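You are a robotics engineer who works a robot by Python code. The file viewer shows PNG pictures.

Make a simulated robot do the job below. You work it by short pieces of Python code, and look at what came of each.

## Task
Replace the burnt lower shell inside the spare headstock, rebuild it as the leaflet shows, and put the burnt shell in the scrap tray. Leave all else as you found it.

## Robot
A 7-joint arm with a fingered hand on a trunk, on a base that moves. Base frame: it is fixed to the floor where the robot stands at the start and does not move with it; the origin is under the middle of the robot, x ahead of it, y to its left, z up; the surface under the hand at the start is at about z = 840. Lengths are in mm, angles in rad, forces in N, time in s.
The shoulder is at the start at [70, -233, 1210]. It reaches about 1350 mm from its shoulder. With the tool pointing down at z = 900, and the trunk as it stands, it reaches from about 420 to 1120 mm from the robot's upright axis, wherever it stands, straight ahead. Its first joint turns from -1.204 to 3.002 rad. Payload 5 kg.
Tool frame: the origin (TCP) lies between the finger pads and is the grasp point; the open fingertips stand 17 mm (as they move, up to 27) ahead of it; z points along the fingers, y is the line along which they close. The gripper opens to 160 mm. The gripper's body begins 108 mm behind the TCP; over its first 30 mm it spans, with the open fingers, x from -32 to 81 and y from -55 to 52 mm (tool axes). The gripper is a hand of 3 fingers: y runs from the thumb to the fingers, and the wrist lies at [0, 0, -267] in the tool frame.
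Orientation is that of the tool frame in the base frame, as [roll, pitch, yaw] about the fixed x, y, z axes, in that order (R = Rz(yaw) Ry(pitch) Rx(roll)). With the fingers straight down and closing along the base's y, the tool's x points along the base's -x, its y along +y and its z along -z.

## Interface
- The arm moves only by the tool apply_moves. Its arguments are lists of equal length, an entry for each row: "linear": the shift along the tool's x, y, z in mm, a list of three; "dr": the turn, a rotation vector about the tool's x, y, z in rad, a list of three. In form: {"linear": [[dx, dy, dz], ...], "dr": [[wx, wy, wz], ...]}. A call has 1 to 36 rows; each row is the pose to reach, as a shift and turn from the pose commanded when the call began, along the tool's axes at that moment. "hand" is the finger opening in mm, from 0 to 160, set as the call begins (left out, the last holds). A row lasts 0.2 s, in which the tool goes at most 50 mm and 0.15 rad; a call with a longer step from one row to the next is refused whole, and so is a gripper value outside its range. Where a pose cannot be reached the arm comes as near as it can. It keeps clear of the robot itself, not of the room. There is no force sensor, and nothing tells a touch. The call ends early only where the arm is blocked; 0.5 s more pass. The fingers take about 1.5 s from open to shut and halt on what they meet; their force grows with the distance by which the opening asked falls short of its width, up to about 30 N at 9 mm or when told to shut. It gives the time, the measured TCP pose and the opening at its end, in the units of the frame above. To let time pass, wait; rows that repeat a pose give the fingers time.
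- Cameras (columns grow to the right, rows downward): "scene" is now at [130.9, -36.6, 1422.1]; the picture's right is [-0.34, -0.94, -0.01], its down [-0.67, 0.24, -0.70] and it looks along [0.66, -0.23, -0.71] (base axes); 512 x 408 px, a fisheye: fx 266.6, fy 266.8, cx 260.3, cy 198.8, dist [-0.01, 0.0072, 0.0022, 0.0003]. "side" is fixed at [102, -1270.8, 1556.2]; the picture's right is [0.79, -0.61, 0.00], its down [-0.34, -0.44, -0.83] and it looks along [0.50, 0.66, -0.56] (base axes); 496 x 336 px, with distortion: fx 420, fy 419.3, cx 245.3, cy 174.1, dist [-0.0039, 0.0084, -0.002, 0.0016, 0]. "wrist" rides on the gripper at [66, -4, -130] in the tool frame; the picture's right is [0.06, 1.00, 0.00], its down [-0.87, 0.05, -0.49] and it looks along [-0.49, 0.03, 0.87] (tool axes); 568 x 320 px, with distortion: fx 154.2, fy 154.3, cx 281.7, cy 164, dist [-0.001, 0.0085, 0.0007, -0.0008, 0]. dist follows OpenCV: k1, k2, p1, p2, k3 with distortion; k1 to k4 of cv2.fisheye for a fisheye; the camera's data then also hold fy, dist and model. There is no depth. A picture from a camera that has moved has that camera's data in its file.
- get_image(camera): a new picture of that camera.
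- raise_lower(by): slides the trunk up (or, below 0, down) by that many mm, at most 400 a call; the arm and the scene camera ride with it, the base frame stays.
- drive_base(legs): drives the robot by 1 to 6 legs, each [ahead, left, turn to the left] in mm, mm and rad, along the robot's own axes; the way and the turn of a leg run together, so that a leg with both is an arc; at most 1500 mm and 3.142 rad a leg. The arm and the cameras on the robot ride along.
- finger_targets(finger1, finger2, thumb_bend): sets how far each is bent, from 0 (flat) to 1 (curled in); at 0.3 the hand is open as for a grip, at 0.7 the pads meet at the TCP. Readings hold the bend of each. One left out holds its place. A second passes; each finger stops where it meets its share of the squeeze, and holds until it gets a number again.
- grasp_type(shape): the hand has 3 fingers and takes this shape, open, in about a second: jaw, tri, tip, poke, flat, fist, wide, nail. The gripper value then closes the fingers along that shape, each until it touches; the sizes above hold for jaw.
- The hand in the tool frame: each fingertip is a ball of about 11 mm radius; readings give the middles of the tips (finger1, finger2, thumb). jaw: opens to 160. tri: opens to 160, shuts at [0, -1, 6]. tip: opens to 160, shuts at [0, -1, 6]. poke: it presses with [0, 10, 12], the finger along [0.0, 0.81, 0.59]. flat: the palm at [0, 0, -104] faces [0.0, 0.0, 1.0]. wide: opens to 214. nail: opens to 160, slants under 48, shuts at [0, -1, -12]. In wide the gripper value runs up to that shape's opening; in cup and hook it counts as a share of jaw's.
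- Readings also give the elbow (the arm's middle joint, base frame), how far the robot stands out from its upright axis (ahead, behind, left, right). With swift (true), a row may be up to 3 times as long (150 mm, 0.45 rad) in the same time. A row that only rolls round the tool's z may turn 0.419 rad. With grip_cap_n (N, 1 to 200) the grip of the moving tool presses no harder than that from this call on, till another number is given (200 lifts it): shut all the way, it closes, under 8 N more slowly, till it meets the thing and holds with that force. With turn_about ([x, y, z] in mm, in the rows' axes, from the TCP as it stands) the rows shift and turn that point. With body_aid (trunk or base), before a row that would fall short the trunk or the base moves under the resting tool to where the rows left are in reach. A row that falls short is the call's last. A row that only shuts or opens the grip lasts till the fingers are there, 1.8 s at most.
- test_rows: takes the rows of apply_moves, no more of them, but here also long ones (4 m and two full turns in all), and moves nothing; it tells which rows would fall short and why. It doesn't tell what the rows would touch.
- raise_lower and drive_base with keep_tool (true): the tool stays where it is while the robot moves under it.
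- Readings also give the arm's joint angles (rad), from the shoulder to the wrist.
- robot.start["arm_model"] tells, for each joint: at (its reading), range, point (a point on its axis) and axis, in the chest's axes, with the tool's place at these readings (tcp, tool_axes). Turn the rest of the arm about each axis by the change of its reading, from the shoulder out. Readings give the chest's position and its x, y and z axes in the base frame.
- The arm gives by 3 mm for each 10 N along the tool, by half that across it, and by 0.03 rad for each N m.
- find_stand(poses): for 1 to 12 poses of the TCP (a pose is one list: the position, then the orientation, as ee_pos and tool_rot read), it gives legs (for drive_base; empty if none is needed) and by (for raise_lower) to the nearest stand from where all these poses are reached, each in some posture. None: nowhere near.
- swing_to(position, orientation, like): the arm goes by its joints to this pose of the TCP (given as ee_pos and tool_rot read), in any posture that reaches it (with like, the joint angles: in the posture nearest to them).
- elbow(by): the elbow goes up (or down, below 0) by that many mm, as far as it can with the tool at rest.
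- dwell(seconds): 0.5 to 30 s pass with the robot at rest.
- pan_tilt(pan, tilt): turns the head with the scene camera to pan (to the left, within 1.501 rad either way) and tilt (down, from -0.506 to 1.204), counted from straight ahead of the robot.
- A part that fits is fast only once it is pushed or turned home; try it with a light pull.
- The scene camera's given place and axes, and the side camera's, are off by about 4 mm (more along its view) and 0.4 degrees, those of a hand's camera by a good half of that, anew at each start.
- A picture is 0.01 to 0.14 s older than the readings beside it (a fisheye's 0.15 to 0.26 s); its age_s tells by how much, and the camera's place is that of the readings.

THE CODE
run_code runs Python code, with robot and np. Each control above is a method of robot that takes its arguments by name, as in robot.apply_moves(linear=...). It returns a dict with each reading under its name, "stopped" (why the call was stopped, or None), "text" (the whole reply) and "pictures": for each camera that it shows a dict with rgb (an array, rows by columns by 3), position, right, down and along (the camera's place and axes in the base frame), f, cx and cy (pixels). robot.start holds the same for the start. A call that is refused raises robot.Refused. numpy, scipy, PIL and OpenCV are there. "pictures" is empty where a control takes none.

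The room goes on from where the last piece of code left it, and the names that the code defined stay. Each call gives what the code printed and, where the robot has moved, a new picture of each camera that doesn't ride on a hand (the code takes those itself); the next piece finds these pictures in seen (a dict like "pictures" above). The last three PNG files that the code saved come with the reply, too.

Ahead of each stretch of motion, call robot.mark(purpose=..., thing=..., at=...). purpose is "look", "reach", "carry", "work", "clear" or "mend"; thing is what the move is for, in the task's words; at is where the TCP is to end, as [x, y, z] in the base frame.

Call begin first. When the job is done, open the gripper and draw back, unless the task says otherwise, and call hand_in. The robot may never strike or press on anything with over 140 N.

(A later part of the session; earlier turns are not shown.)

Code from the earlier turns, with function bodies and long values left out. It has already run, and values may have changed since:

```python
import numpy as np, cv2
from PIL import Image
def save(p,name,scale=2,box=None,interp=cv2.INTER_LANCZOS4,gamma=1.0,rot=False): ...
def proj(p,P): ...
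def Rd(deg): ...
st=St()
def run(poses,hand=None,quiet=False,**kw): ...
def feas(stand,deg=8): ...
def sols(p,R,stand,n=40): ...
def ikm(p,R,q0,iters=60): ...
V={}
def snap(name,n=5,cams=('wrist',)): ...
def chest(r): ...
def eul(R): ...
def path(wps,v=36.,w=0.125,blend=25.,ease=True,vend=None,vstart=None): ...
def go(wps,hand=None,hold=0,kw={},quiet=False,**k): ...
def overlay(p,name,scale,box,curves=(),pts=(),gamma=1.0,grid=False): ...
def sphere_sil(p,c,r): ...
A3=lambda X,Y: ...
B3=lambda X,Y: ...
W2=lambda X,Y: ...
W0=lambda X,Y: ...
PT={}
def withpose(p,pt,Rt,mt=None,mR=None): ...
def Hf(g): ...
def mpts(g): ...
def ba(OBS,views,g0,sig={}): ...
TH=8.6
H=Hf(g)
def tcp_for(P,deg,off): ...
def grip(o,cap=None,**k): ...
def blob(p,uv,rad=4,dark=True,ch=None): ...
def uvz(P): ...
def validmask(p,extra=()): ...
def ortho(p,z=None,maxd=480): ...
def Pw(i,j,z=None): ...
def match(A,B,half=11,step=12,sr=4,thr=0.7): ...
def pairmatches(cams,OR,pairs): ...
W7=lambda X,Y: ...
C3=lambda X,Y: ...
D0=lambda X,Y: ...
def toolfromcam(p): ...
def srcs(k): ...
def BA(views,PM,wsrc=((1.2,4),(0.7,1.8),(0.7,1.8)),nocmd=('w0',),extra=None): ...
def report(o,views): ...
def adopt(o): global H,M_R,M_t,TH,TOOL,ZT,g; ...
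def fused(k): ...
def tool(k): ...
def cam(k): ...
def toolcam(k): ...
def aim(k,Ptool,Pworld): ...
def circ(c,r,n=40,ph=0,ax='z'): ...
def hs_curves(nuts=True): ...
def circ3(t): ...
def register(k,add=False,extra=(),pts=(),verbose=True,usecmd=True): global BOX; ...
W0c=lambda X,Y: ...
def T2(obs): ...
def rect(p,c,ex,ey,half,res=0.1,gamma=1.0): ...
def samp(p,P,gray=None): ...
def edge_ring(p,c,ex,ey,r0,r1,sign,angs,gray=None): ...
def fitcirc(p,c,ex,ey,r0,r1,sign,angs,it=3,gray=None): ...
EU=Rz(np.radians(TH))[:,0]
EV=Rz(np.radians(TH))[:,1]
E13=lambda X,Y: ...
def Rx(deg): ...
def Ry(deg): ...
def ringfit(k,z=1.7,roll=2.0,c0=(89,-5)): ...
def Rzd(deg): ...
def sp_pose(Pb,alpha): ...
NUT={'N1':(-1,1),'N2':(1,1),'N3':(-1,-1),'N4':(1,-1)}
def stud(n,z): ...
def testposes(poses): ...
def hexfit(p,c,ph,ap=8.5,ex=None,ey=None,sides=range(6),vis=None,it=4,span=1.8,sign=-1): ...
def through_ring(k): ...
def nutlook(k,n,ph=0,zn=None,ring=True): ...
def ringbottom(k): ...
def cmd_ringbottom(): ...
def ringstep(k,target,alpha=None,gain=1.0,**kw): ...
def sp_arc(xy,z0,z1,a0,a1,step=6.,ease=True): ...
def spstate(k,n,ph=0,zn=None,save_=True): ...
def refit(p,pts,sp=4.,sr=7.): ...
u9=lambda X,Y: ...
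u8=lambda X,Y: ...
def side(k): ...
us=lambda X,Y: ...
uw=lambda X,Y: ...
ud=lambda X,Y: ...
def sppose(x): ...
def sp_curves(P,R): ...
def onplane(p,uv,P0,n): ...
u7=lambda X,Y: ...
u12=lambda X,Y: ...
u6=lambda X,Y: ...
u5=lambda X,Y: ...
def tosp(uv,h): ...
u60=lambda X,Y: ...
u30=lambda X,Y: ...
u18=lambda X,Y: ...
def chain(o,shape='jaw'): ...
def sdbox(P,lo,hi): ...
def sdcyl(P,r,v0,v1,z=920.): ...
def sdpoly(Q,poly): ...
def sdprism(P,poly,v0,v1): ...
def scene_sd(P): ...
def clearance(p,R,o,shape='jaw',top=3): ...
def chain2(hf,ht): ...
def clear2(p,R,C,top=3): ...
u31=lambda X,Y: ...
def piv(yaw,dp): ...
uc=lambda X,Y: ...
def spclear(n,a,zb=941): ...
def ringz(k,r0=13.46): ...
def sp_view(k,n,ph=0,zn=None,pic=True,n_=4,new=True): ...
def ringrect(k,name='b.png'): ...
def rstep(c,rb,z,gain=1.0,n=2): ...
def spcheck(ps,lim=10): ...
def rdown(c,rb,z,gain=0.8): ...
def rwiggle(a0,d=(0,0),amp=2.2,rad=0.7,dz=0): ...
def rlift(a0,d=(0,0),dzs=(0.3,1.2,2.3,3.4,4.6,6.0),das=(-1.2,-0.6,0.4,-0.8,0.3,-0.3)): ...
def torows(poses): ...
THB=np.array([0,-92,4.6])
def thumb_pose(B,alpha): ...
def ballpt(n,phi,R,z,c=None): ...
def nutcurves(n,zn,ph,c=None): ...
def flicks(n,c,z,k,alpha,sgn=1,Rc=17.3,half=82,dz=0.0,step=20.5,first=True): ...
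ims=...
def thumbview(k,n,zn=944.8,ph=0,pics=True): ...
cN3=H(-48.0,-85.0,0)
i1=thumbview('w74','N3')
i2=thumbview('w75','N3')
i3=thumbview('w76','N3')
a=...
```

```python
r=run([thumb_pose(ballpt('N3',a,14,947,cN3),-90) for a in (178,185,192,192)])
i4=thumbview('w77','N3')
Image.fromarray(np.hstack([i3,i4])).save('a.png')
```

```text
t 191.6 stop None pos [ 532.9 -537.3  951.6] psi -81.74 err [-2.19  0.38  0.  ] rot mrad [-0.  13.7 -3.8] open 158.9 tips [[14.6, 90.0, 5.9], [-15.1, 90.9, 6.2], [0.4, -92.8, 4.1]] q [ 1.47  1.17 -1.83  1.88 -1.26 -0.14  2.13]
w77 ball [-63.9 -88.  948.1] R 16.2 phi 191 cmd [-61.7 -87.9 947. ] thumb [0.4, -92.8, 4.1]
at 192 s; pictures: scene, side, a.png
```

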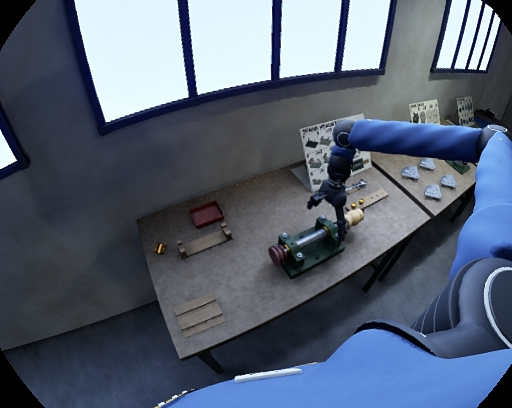

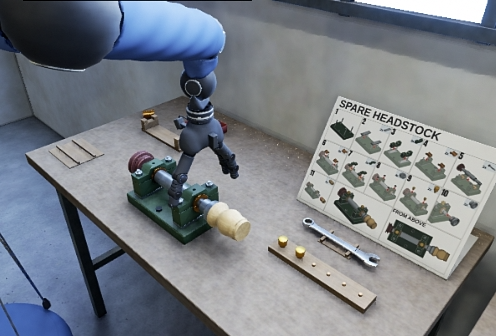

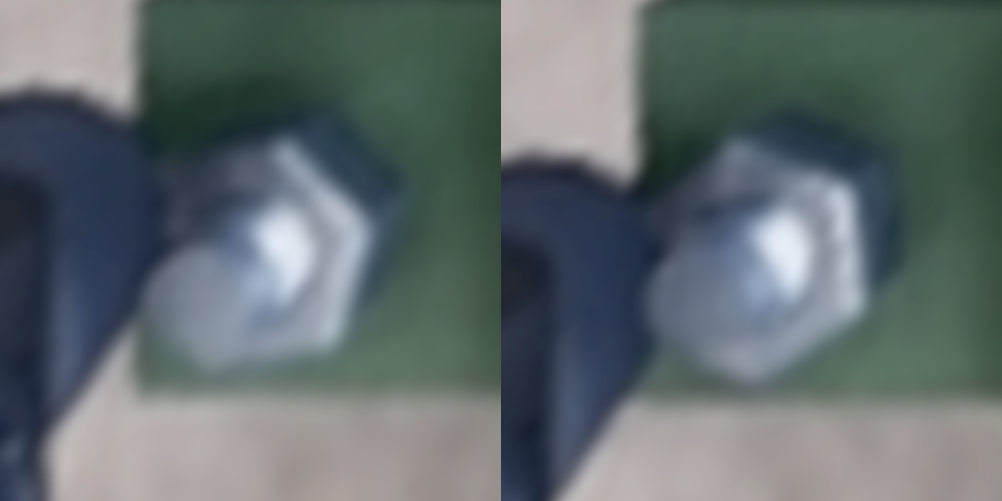

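```python
def stir(n,c,ztop,phi0,phi1,alpha,rise=1.25,step=24.,Rc=14.,zhop=955.):
    """thumb tip goes round the nut from phi0 to phi1 (deg from +u); ztop: nut top at phi0"""
    hump=0 if NUT[n][0]<0 else 180
    m=int(np.ceil(abs(phi1-phi0)/step)); B=[]
    for a in np.linspace(phi0,phi1,m+1)[1:]:
        z0=ztop+2.4+rise*(a-phi0)/360; z0=max(z0,947.)
        w=np.clip((65-abs((a-hump+180)%360-180))/50,0,1); h=max(0,zhop-z0)
        B.append(ballpt(n,a,Rc+w*min(1,h/4),z0+w*h,c))
    return [thumb_pose(b,alpha) for b in B]
ps=stir('N3',cN3,944.7,192,192+720-25,-90)
r=run(ps+[ps[-1]])
i5=thumbview('w78','N3')
Image.fromarray(np.hstack([i4,i5])).save('a.png')
ims=[cv2.resize(V[k+'_side']['rgb'][184:208,164:192],None,fx=20,fy=20,interpolation=cv2.INTER_LANCZOS4) for k in ('w76','w78')]
Image.fromarray(np.hstack(ims)).save('b.png')
```

```text
t 198.1 stop None pos [ 534.3 -531.6  954.3] psi -81.62 err [0.05 0.07 0.19] rot mrad [ 2.4  4.  -1.8] open 159.0 tips [[14.6, 90.0, 5.9], [-15.1, 90.9, 6.2], [0.1, -96.6, 2.3]] q [ 1.48  1.16 -1.83  1.9  -1.26 -0.14  2.14]
w78 ball [-61.7 -82.2 949.8] R 14.1 phi 168 cmd [-61.6 -81.9 949.5] thumb [0.1, -96.6, 2.3]
at 198 s; pictures: scene, side, a.png, b.png
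```

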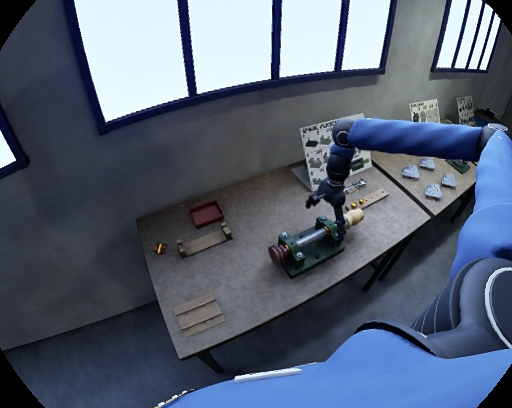

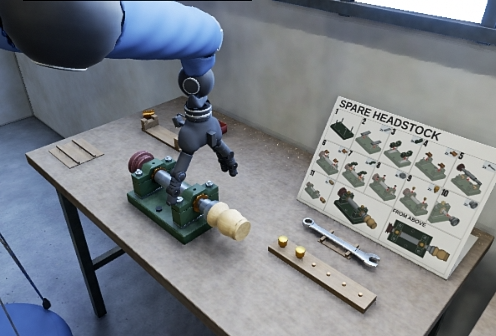

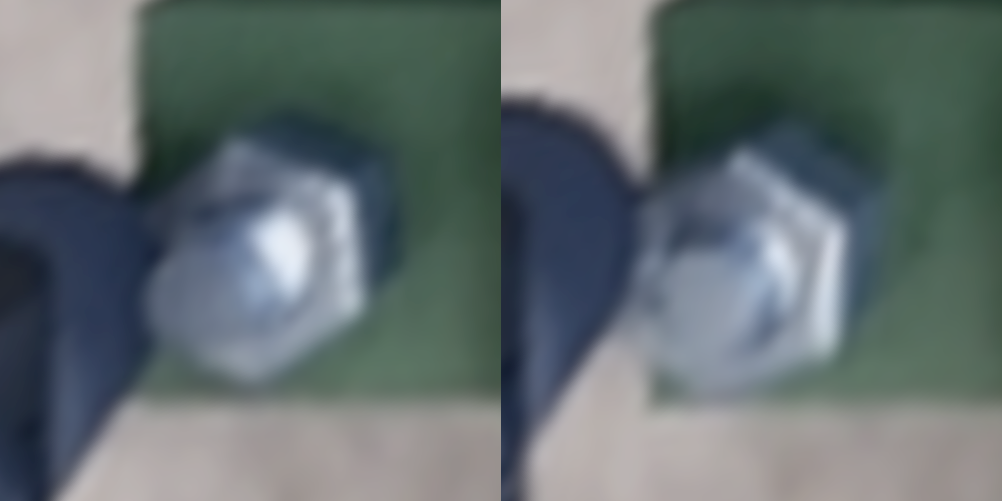

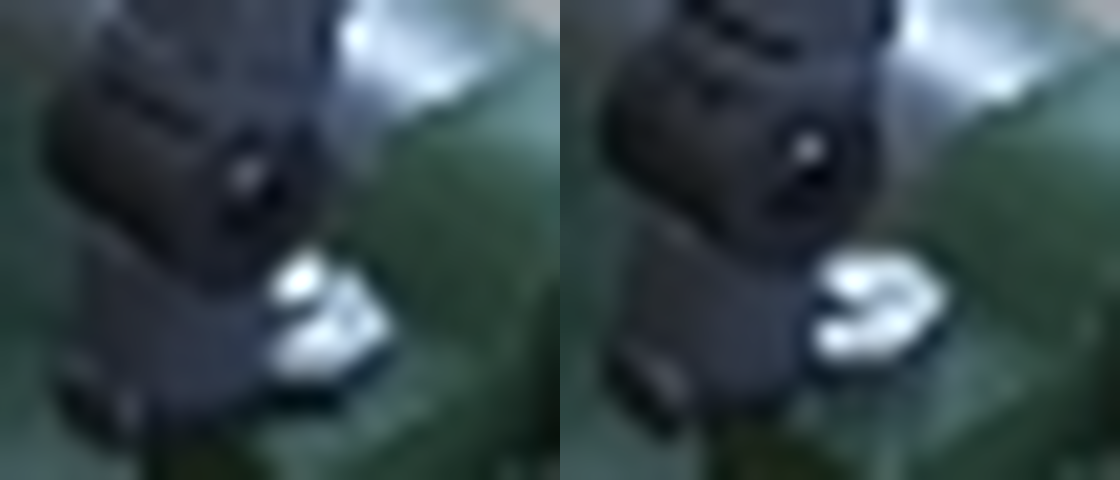

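```python
STUDC={'N1':H(-47.9,85.0,0)[:2],'N2':H(48.3,84.9,0)[:2],'N3':H(-48.1,-85.2,0)[:2],'N4':H(47.9,-85.5,0)[:2]}
def nutheight(k,n,zr=(943.5,960),pic=None,skip=75):
    p=cam(k); gray=cv2.GaussianBlur(p['rgb'].astype(np.float32).mean(2),(0,0),0.3); c=STUDC[n]
    pt,Rt=tool(k); B=pt+Rt@THB; db=np.arctan2(B[1]-c[1],B[0]-c[0]); near=np.linalg.norm(B[:2]-c)<30
    best=[]
    for z in np.arange(zr[0],zr[1],0.2):
        for ph in np.arange(0,60,2.):
            a=np.radians(TH+ph+30+60*np.arange(6))[:,None]; l=np.linspace(-3.6,3.6,5)[None,:]
            nx,ny=np.cos(a),np.sin(a); X=8.5*nx-l*ny; Y=8.5*ny+l*nx
            w=np.ones(X.shape) if not near else (np.abs((np.arctan2(Y,X)-db+np.pi)%(2*np.pi)-np.pi)>np.radians(skip))*1.0
            def S(d): return samp(p,np.c_[(c[0]+X+d*nx).ravel(),(c[1]+Y+d*ny).ravel(),np.full(X.size,z)],gray).reshape(X.shape)
            best.append((((S(-0.7)-S(0.7))*w).sum()/w.sum(),z,ph))
    s,z,ph=max(best)
    if pic:
        uv=proj(p,np.r_[c,z])[0]; x,y=int(uv[0]),int(uv[1])
        overlay(p,pic,16,(max(0,x-25),max(0,y-20),x+25,y+20),nutcurves(n,z,ph,c),gamma=0.75)
    return round(z,1),ph,round(float(s),1)
for k in ('w72','w74','w75','w76','w77'): print(k,nutheight(k,'N3'))
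print(nutheight('w78','N3',pic='a.png'))
```

```text
w72 (np.float64(944.9), np.float64(8.0), 31.7)
w74 (np.float64(944.5), np.float64(0.0), 49.8)
w75 (np.float64(944.7), np.float64(0.0), 55.4)
w76 (np.float64(944.5), np.float64(12.0), 58.0)
w77 (np.float64(944.7), np.float64(32.0), 55.7)
(np.float64(947.5), np.float64(20.0), 60.1)
at 198 s; pictures: a.png
```

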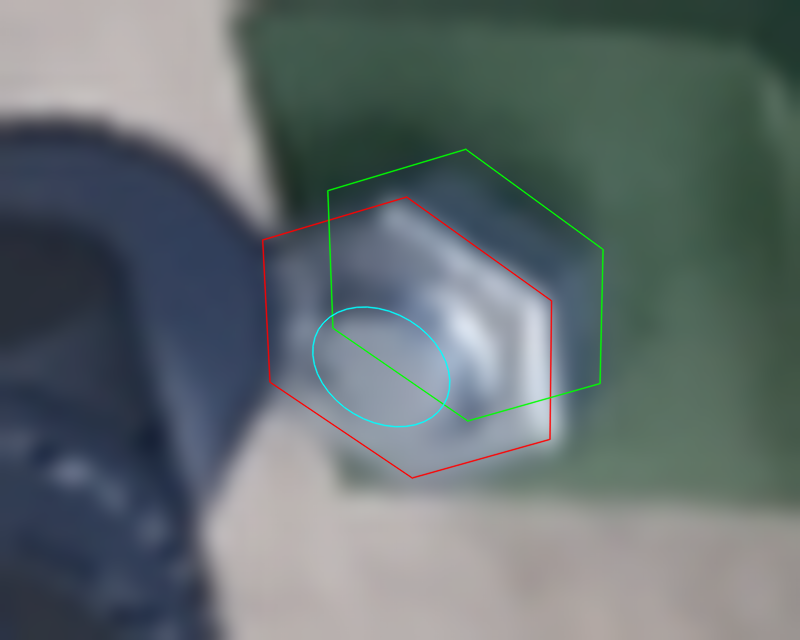

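```python
ps=stir('N3',cN3,947.5,167,167+1080-10,-90,rise=1.5,step=30.6)
print(len(ps))
r=run(ps+[ps[-1]])
i5=thumbview('w79','N3')
print(nutheight('w79','N3',pic='a.png'))
ims=[cv2.resize(V[k+'_side']['rgb'][180:208,164:192],None,fx=20,fy=20,interpolation=cv2.INTER_LANCZOS4) for k in ('w78','w79')]
Image.fromarray(np.hstack(ims)).save('b.png')
```

```text
35
t 205.6 stop None pos [ 534.6 -529.5  959.6] psi -81.85 err [-0.05 -0.23  0.64] rot mrad [-2.1 14.4 -5.8] open 159.0 tips [[14.6, 90.0, 5.9], [-15.1, 90.9, 6.2], [0.5, -94.0, 3.7]] q [ 1.47  1.16 -1.81  1.89 -1.28 -0.14  2.15]
w79 ball [-62.2 -79.4 955.6] R 15.4 phi 158 cmd [-60.9 -79.5 954.4] thumb [0.5, -94.0, 3.7]
(np.float64(949.5), np.float64(20.0), 58.6)
at 206 s; pictures: scene, side, a.png, b.png
```

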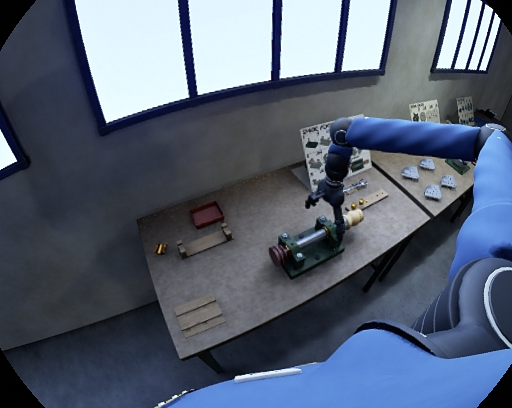

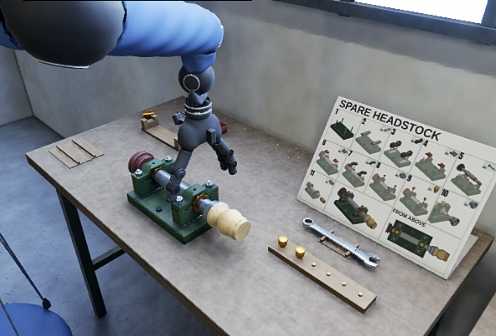

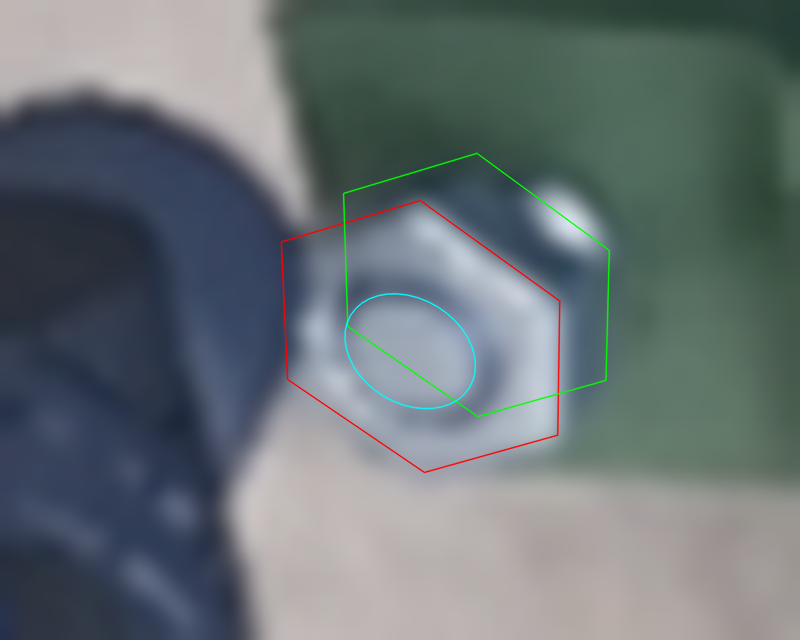

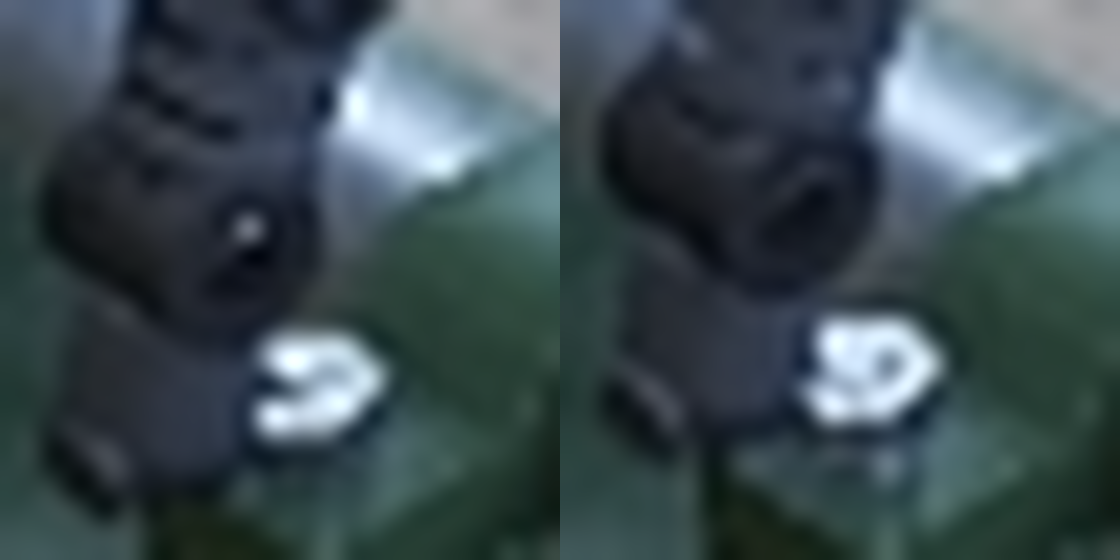

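```python
ps=[thumb_pose(ballpt('N3',160,15,952.2,cN3),-90)]+stir('N3',cN3,949.3,160,160+365,-90,rise=1.0,step=24)
r=run(ps+[ps[-1]])
i5=thumbview('w80','N3')
print(nutheight('w80','N3',pic='a.png'))
ims=[cv2.resize(V[k+'_side']['rgb'][180:208,164:192],None,fx=20,fy=20,interpolation=cv2.INTER_LANCZOS4) for k in ('w79','w80')]
Image.fromarray(np.hstack(ims)).save('b.png')
```

```text
t 209.7 stop None pos [ 534.7 -532.1  958.4] psi -81.74 err [ 0.4  -0.91  1.09] rot mrad [ 1.5  3.8 -3.8] open 158.5 tips [[14.6, 90.0, 5.9], [-15.1, 90.9, 6.2], [-0.2, -94.8, 3.0]] q [ 1.48  1.16 -1.82  1.9  -1.27 -0.14  2.14]
w80 ball [-62.  -82.  953.7] R 14.4 phi 168 cmd [-61.5 -81.4 952.7] thumb [-0.2, -94.8, 3.0]
(np.float64(949.7), np.float64(20.0), 49.3)
at 210 s; pictures: scene, side, a.png, b.png
```

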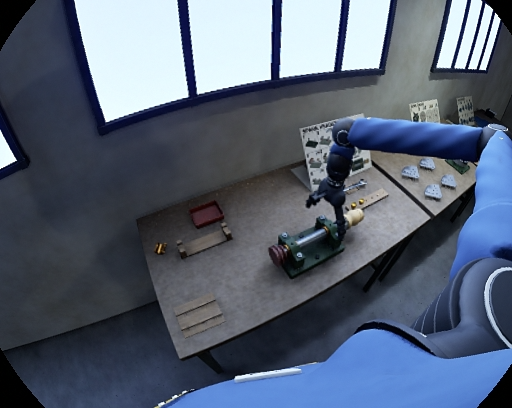

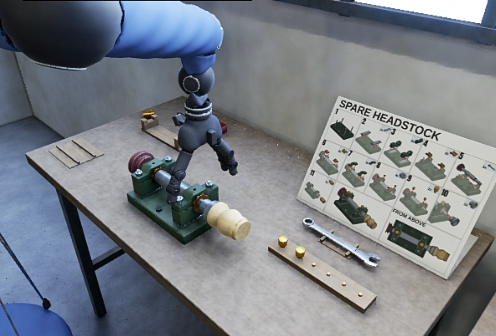

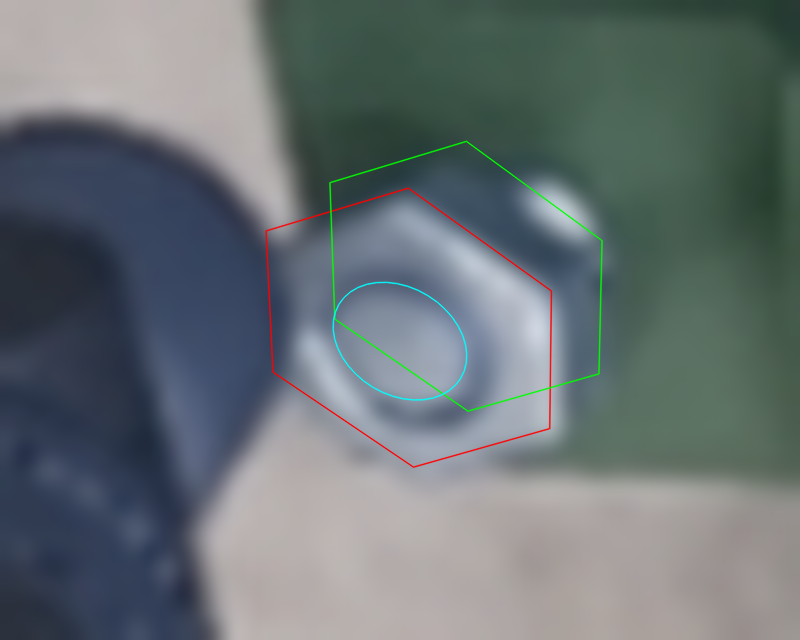

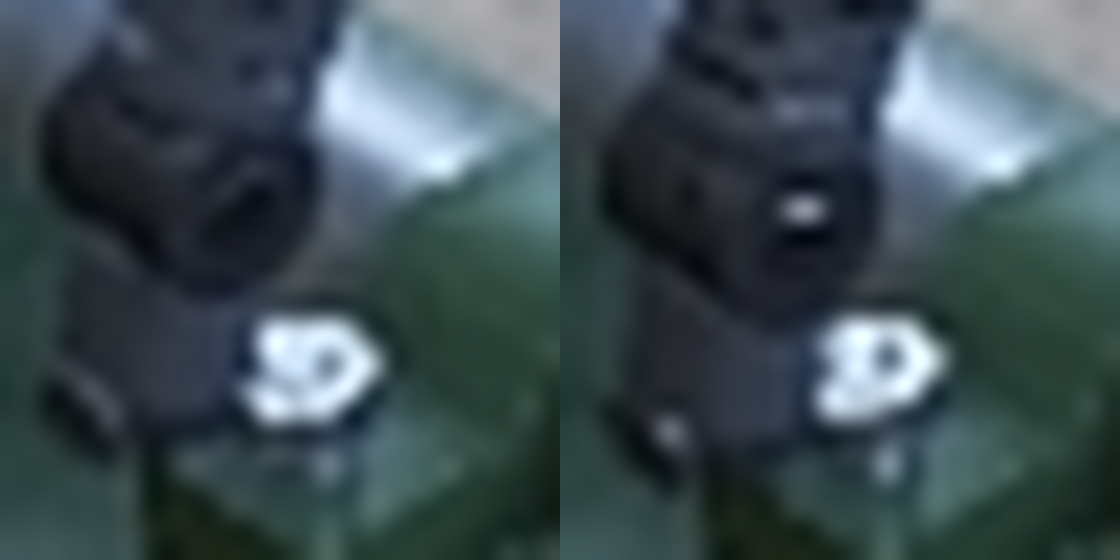

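```python
NOFF=np.array([0,4.4,0.])
def nut_pose(c,z,alpha,off=None):
    off=NOFF if off is None else off; R=Rd(TH+alpha); return np.r_[np.asarray(c)[:2],z]-R@np.r_[off[0],off[1],0],R
ph,Rh=nut_pose(STUDC['N3'],958,30)
for z in (958,943,942):
    print(z,clearance(*nut_pose(STUDC['N3'],z,30),20,'nail'),clearance(*nut_pose(STUDC['N3'],z,30),4,'nail',2))
robot.mark(purpose="reach",thing="near front nut",at=list(map(float,nut_pose(STUDC['N3'],943,30)[0])))
r=run([thumb_pose(ballpt('N3',170,R,z,cN3),-90) for R,z in ((19,956),(23,968),(24,984))],quiet=True)
ps=path([(ph+[0,0,26],TH+15),(ph,Rh)],v=30,w=0.148,blend=20,vstart=[0.7])
r=run(ps+[ps[-1]],hand=20)
snap('w81',4,cams=('wrist','side')); register('w81')
print(nutheight('w81','N3',pic='a.png')); save(V['w81'],'b.png',5,(200,100,370,220))
```

```text
958 [(14.0, 'cap2', [0.0, -21.0, -12.0]), (21.2, 'chuck', [0.0, -46.0, -21.0]), (24.7, 'flange', [0.0, -21.0, -12.0])] [(15.6, 'cap2', [-15.0, 9.0, -5.0]), (25.5, 'chuck', [0.0, -38.0, -21.0])]
943 [(4.5, 'cap2', [0.0, -21.0, -12.0]), (8.8, 'chuck', [0.0, -46.0, -21.0]), (13.1, 'flange', [0.0, -26.0, -14.0])] [(5.6, 'cap2', [0.0, -23.0, -16.0]), (14.6, 'chuck', [0.0, -38.0, -21.0])]
942 [(4.0, 'cap2', [0.0, -21.0, -12.0]), (8.1, 'chuck', [0.0, -46.0, -21.0]), (12.4, 'flange', [0.0, -26.0, -14.0])] [(4.7, 'cap2', [-15.0, 7.0, -1.0]), (14.0, 'chuck', [0.0, -38.0, -21.0])]
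t 214.8 stop None pos [ 460.9 -549.6  958.4] psi 38.42 err [1.02 0.4  0.4 ] rot mrad [ 4.2  2.1 -1. ] open 19.6 tips [[15.0, 19.3, -13.1], [-14.1, 20.3, -11.9], [0.0, -22.4, -13.4]] q [ 1.51  1.29 -1.89  2.04 -1.23 -0.18  0.05]
w81 matches 169 corr [ 0.2   1.08 -0.48  0.65  0.88  0.25] res px 0.31 actual-cmd [ 0.74  0.9  -0.55] [ 4.9  2.3 -0.3]
(np.float64(952.1), np.float64(20.0), 110.3)
at 215 s; pictures: scene, side, a.png, b.png
```

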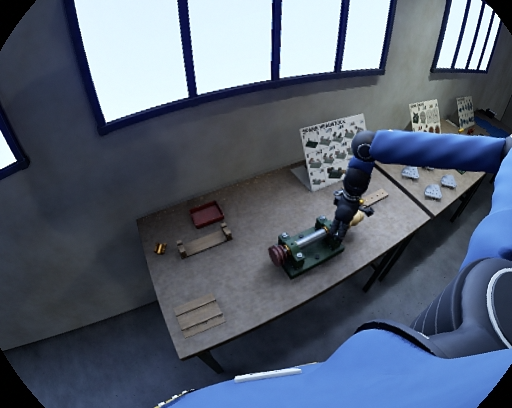

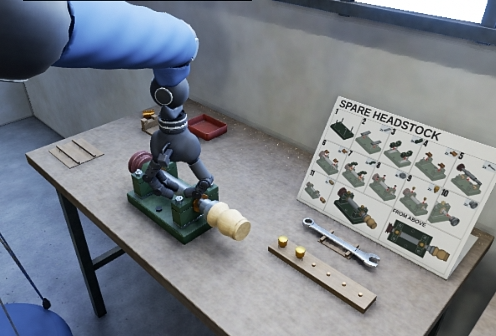

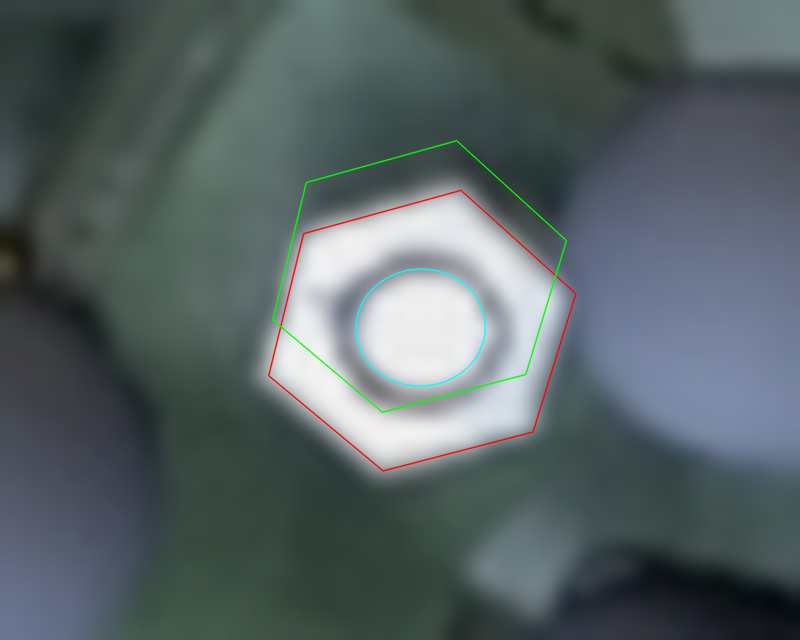

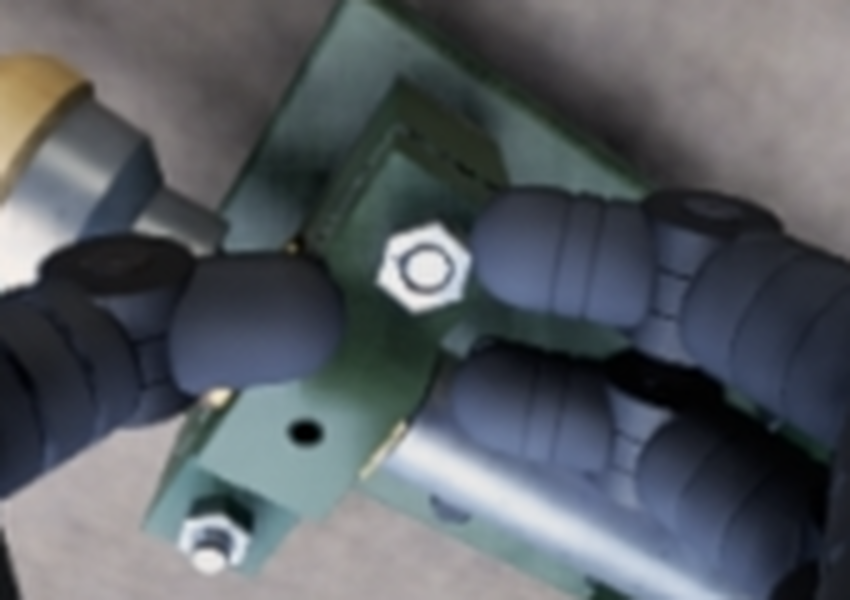

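```python
def lag(k): return tool(k)[0]-V[k]['cmd'][0]
ph,Rh=nut_pose(STUDC['N3'],943.6,23); ph=ph-lag('w81')*[0.7,0.7,0.3]
print(clearance(ph,Rh,20,'nail',2),clearance(ph,Rh,4,'nail',2))
r=go([(ph,Rh)],v=8,quiet=True)
r=run([(ph,Rh)]*2,hand=0,grip_cap_n=10)
snap('w82',4,cams=('wrist','side')); register('w82')
save(V['w82'],'a.png',10,(240,125,330,205))
robot.mark(purpose="work",thing="light pull on the near front nut",at=list(map(float,ph+[0,0,3])))
r=run([(ph+[0,0,z],Rh) for z in (1.5,3.5)])
snap('w83',4,cams=('wrist','side')); register('w83')
save(V['w83'],'b.png',10,(240,125,330,205))
```

```text
[(6.5, 'cap2', [-15.0, 15.0, -1.0]), (10.7, 'chuck', [0.0, -46.0, -21.0])] [(6.4, 'cap2', [-15.0, 13.0, -12.0]), (15.5, 'flange', [-15.0, 13.0, -12.0])]
t 217.7 stop None pos [ 460.9 -549.7  945. ] psi 31.37 err [1.98 1.24 1.23] rot mrad [ 1.7  2.2 -1.8] open 2.5 tips [[14.9, 12.4, -10.8], [-15.2, 10.5, -11.2], [0.3, -13.7, -13.6]] q [ 1.48  1.28 -1.89  2.02 -1.22 -0.2   0.16]
w82 matches 274 corr [-0.34  0.53 -0.14  0.01  0.34 -0.3 ] res px 0.29 actual-cmd [0.44 1.37 0.48] [ 1.1  2.8 -2. ]
t 218.6 stop None pos [ 460.  -550.   948.5] psi 31.37 err [1.08 0.94 1.23] rot mrad [ 1.7  2.2 -1.8] open 1.3 tips [[14.9, 12.4, -10.8], [-15.2, 10.5, -11.2], [0.5, -14.0, -12.3]] q [ 1.49  1.28 -1.89  2.03 -1.22 -0.2   0.17]
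w83 matches 303 corr [-0.57  0.41 -0.64 -0.71  0.39 -0.06] res px 0.32 actual-cmd [ 0.32  1.06 -0.25] [ 0.4  2.9 -1.7]
at 219 s; pictures: scene, side, a.png, b.png
```

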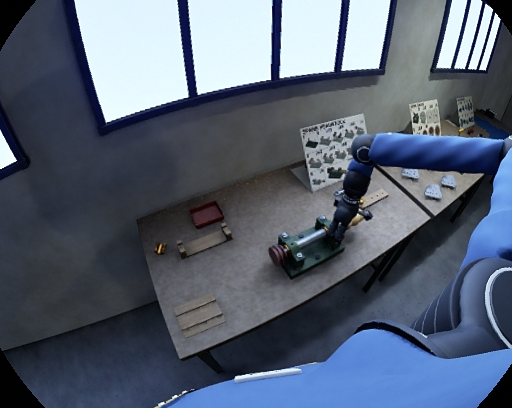

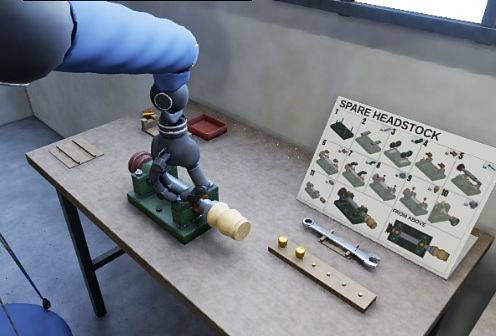

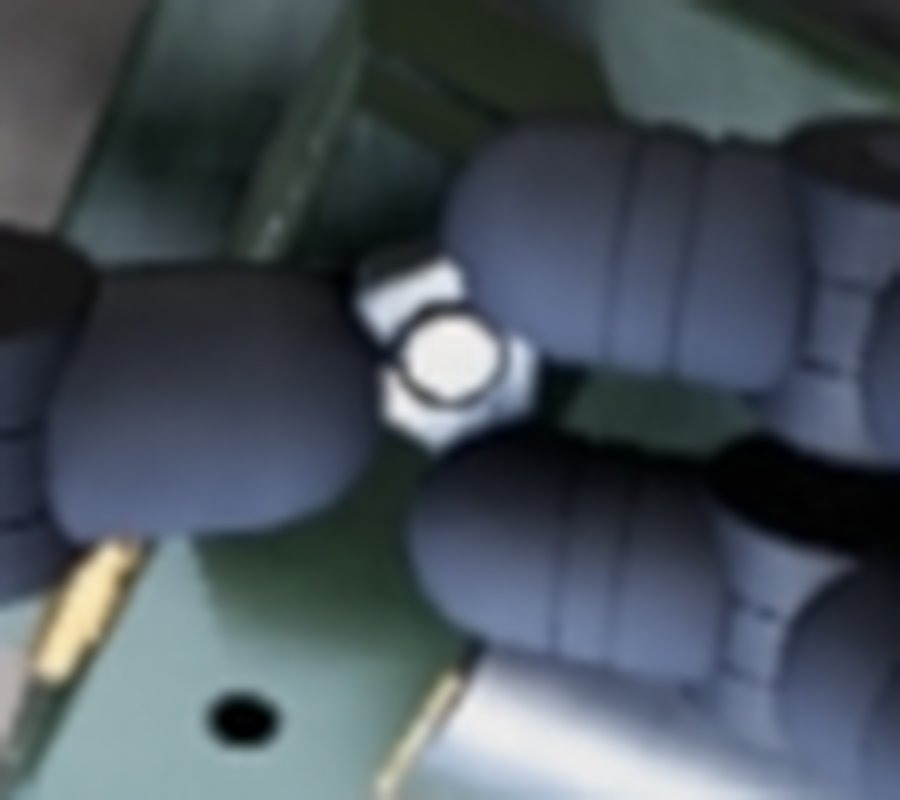

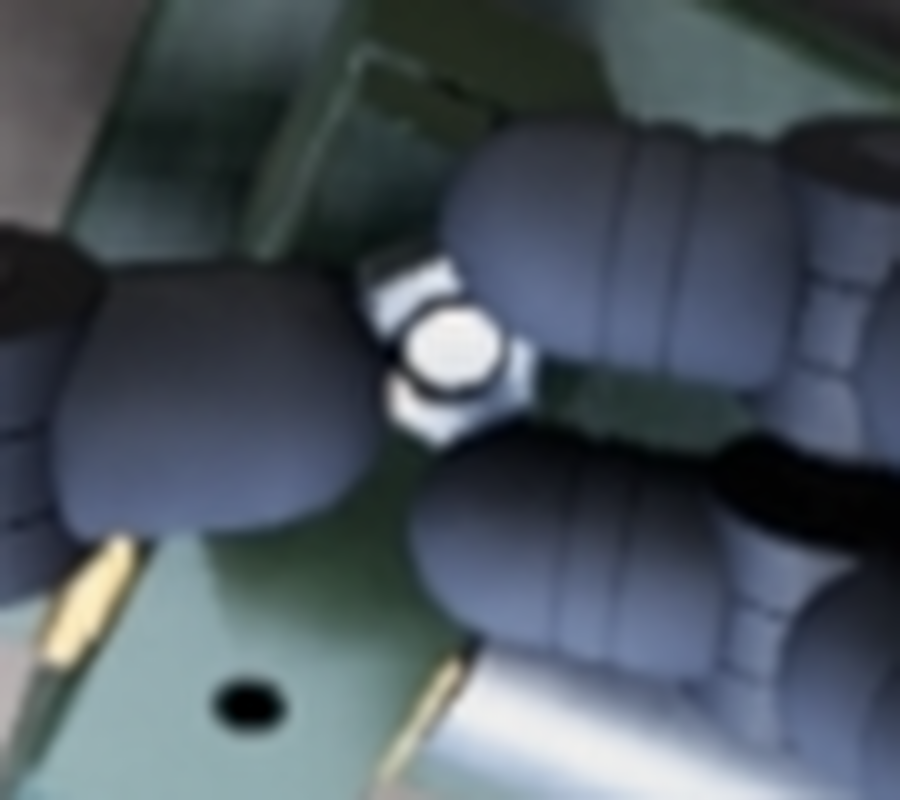

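```python
p0=st.p.copy()
robot.mark(purpose="carry",thing="near front nut off its stud",at=list(map(float,p0+[0,0,9])))
r=run([(p0+[0,0,z],Rh) for z in (2,4.5,7,9)],grip_cap_n=5)
snap('w84',4,cams=('wrist','side')); register('w84')
save(V['w84'],'a.png',10,(240,125,330,205))
save(V['w84_side'],'b.png',14,(155,175,215,220),gamma=0.7)
```

```text
t 219.9 stop None pos [ 460.2 -550.5  955.9] psi 31.37 err [ 1.28  0.44 -0.37] rot mrad [ 1.7  2.2 -1.8] open 1.8 tips [[14.8, 10.5, -11.1], [-15.3, 9.9, -12.0], [-0.2, -13.1, -12.4]] q [ 1.5   1.29 -1.88  2.04 -1.24 -0.19  0.17]
w84 matches 322 corr [-0.58 -0.44 -0.08 -0.99  0.55 -1.35] res px 0.36 actual-cmd [-0.13 -0.2  -0.7 ] [-0.2  2.1 -2.3]
at 220 s; pictures: scene, side, a.png, b.png
```

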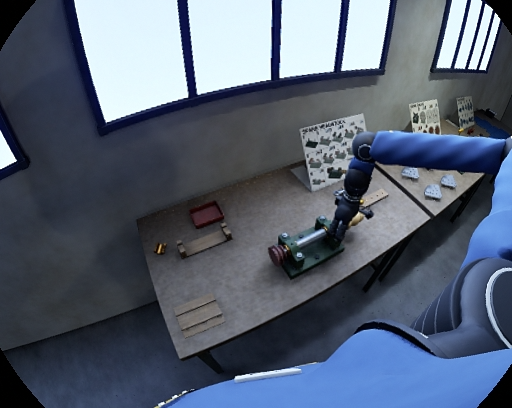

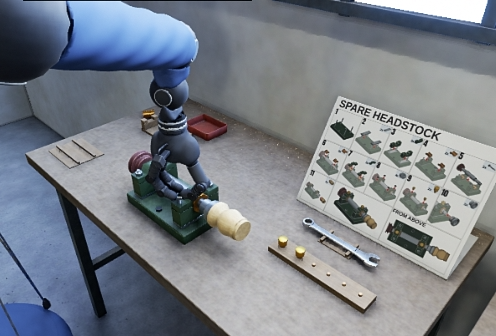

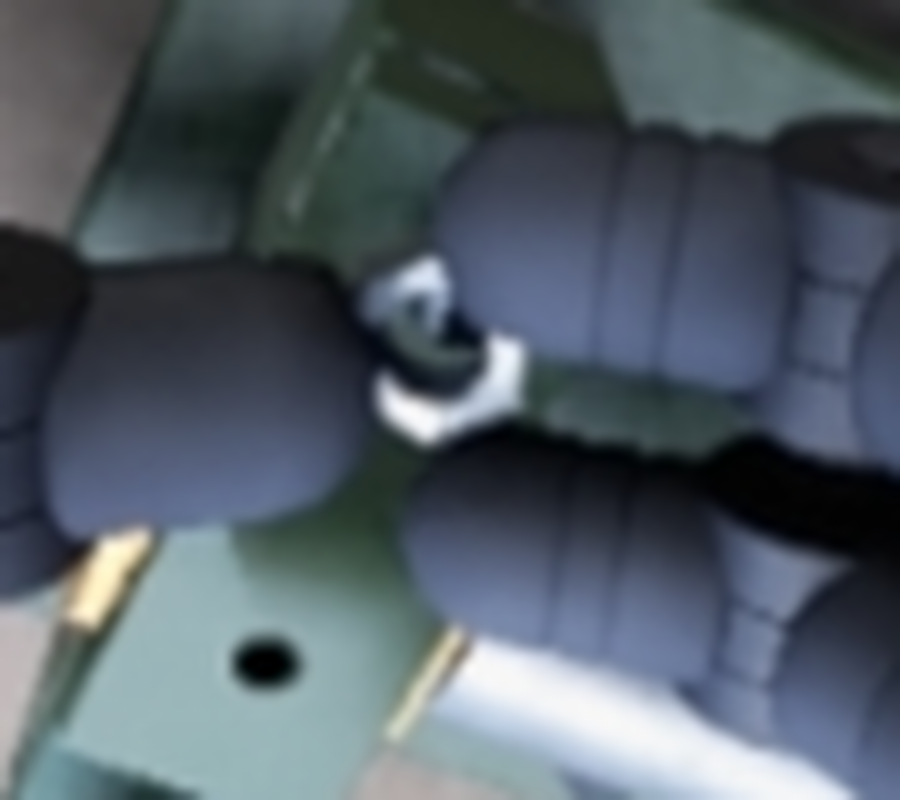

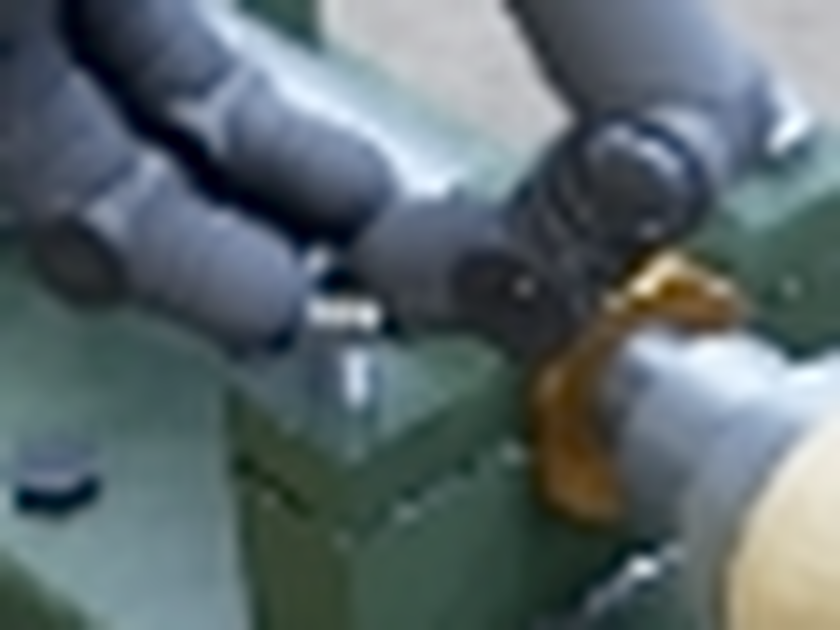

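```python
def innut(k,z=-6.0,name='a.png',c0=(0,2.5)):
    tc=toolcam(k); im=np.ascontiguousarray(rect(tc,np.array([c0[0],c0[1],z]),np.array([0,1.,0]),np.array([1.,0,0]),16,0.05,gamma=0.8)); n=im.shape[0]//2
    for r_ in (5.3,9.8): cv2.circle(im,(n,n),int(r_/0.05),(255,0,0),1,cv2.LINE_AA)
    cv2.drawMarker(im,(n,n),(255,0,0),cv2.MARKER_CROSS,12,1)
    if name: Image.fromarray(im).save(name)
    return im
Image.fromarray(np.hstack([innut('w82',-6.6,None),innut('w84',-6,None)])).save('a.png')
for k in ('w82','w83'):
    pt,Rt=tool(k); print(k,'stud top in tool',Rt.T@(np.r_[STUDC['N3'],951.2]-pt))
PEG={i:np.array(PT['peg%d'%i],float) for i in (1,2,3,4)}; print(PEG)
ph,Rh=nut_pose(PEG[1],893,90,(0,2.5))
robot.mark(purpose="carry",thing="near front nut to the rack",at=list(map(float,nut_pose(PEG[1],858,90,(0,2.5))[0])))
ps=path([(st.p+[0,0,35],st.R),(H(60,-330,985),TH+80),(ph+[0,0,30],Rh),(ph,Rh)],v=36,w=0.12,blend=25)
for p,R in ps:
    c_=clearance(p,R,4,'nail',1)[0]
    if c_[0]<15: print(uvz(p),c_)
print(testposes(ps+[nut_pose(PEG[i],858,90,(0,2.5)) for i in (1,2,3,4)]))
r=run(ps)
snap('w85',4,cams=('wrist','side')); register('w85')
save(V['w85'],'b.png',2); save(V['w85'],'c.png',8,(230,60,340,205))
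```

```text
w82 stud top in tool [ 0.33  3.74 -6.94]
w83 stud top in tool [ 0.07  3.94 -4.18]
{1: array([ 629.21, -835.4 ,  860.66]), 2: array([ 634.49, -874.7 ,  860.83]), 3: array([ 639.99, -913.91,  861.37]), 4: array([ 645.78, -952.83,  861.65])}
every row is in reach
fingertips at the last pose, as now bent (base frame): [[640.0, -969.0, 869.0], [637.0, -939.0, 870.0], [662.0, -950.0, 871.0]]
t 223.7 stop None pos [ 632.7 -834.4  892.3] psi 98.47 err [ 1.01  0.63 -0.7 ] rot mrad [-3.8  5.1 -0.2] open 0.8 tips [[14.8, 10.5, -11.1], [-14.9, 10.4, -11.3], [0.4, -14.0, -11.7]] q [ 1.47  1.11 -1.99  1.14 -1.09  0.15 -1.64]
w85 matches 271 corr [ 0.69  0.69 -0.65  0.09 -0.87  0.36] res px 0.26 actual-cmd [ 1.72  1.33 -1.06] [-2.4  2.6  0.5]
at 224 s; pictures: scene, side, a.png, b.png, c.png
```

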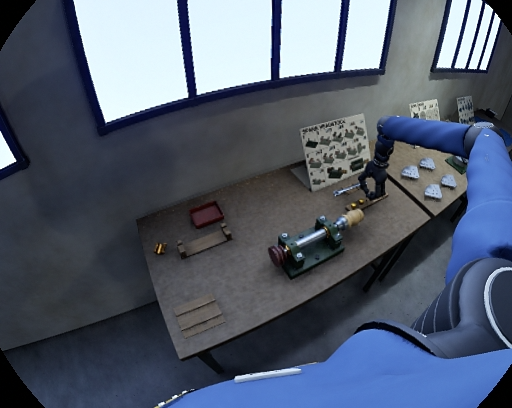

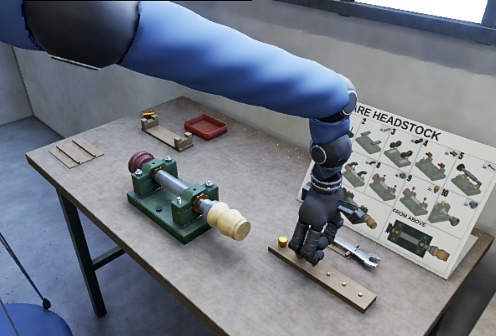

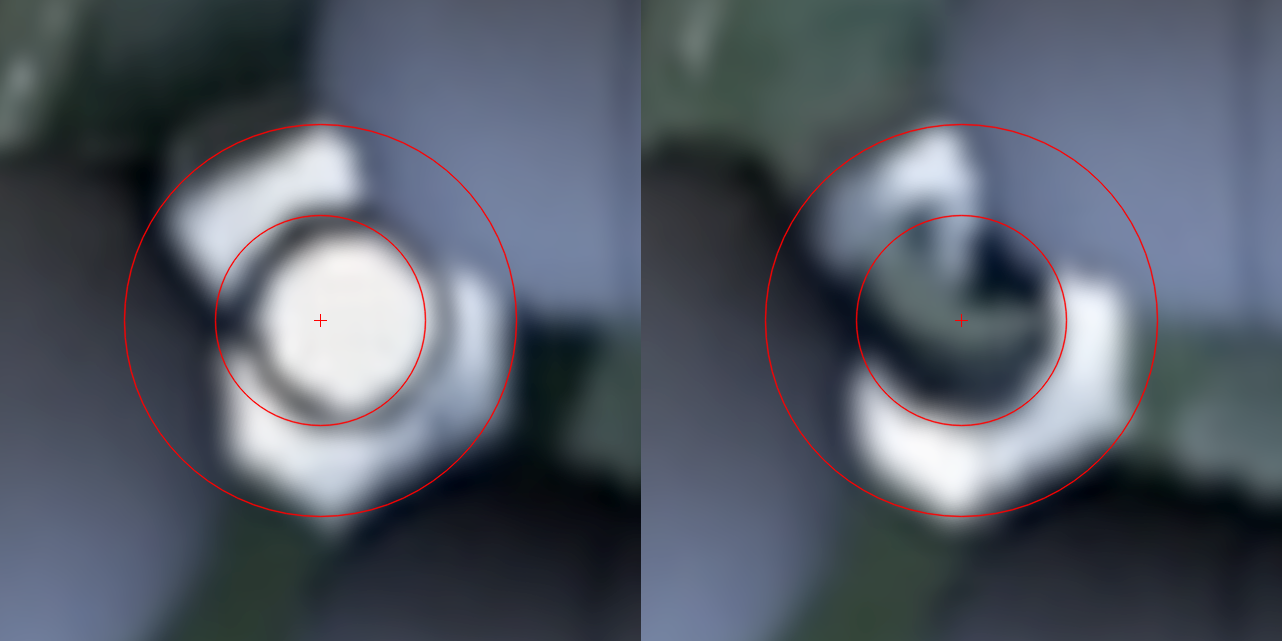

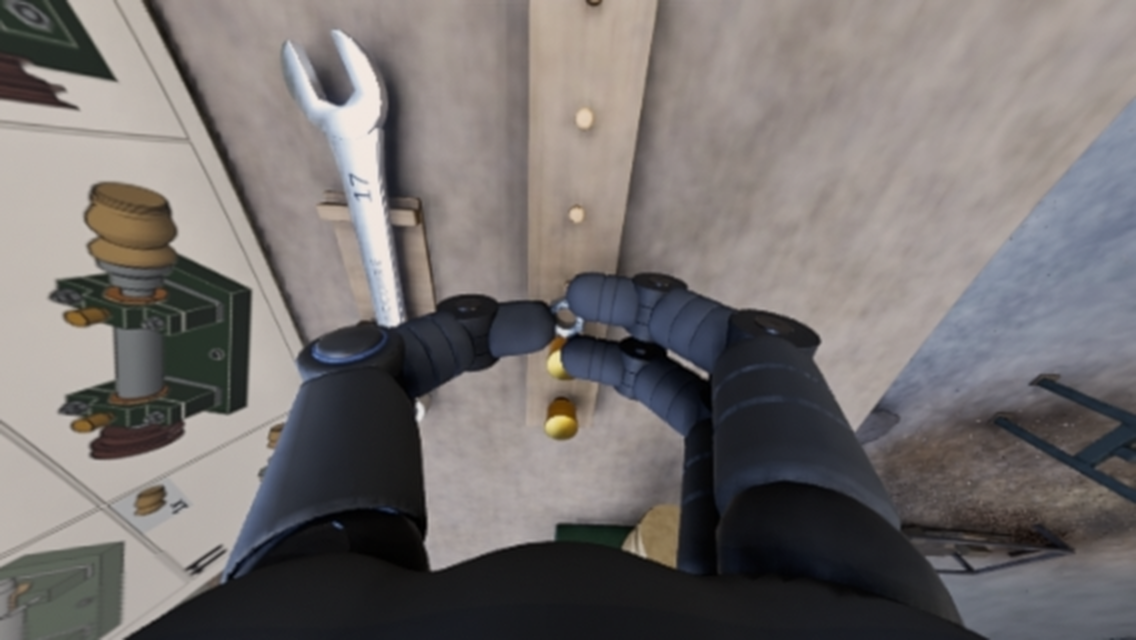

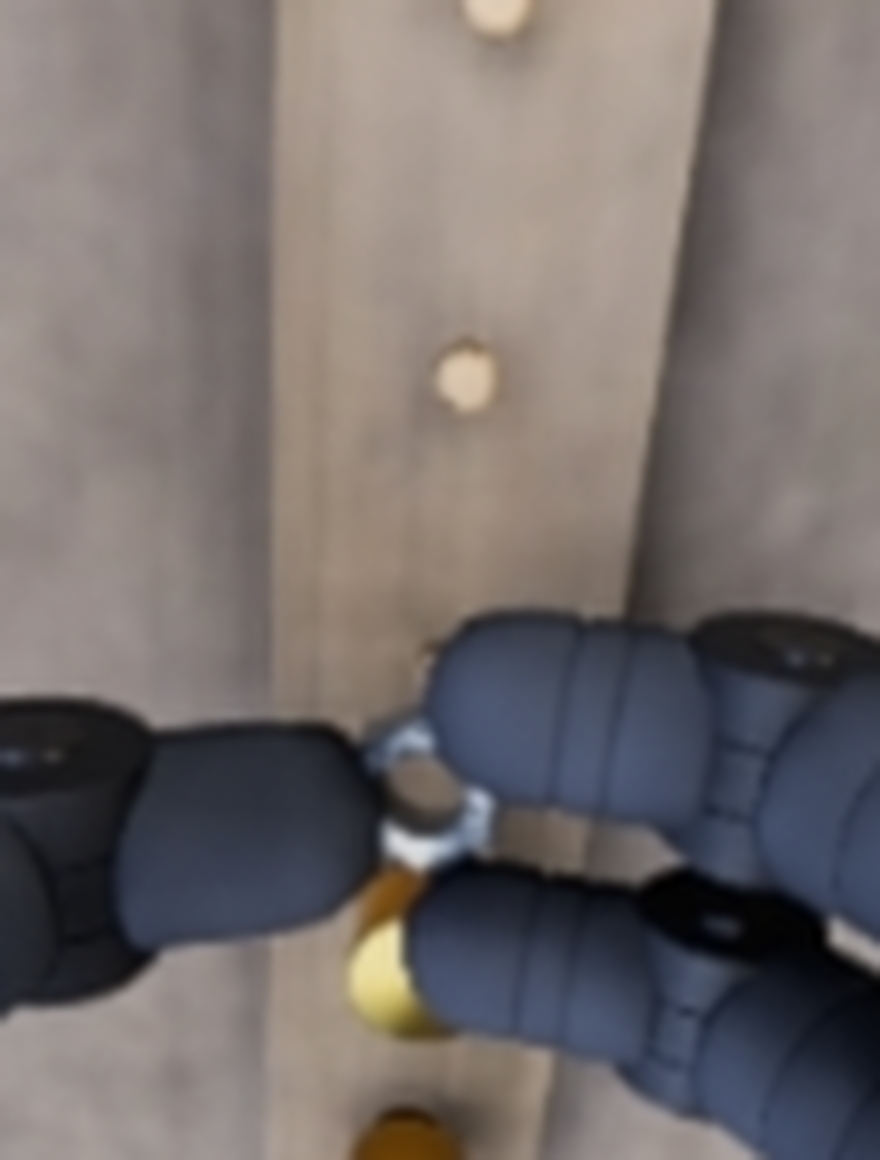

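```python
k='w85'; pp={}
for i in (2,3):
    c_,rr,e=fitcirc(cam(k),np.r_[PEG[i][:2],861.0],EU,EV,2.0,5.5,-1,np.radians(np.arange(0,360,10))); pp[i]=c_; print(i,c_,rr,c_-PEG[i])
print('peg1',2*pp[2]-pp[3],PEG[1], np.linalg.norm(pp[2]-pp[3]))
Image.fromarray(np.hstack([innut('w84',-6,None),innut('w85',-6,None)])).save('a.png')
```

```text
2 [ 634.62 -874.35  861.  ] 3.3334138800800655 [0.13 0.35 0.17]
3 [ 640.43 -913.99  861.  ] 3.4260745678383326 [ 0.44 -0.08 -0.37]
peg1 [ 628.81 -834.71  861.  ] [ 629.21 -835.4   860.66] 40.05974215507363
at 224 s; pictures: a.png
```

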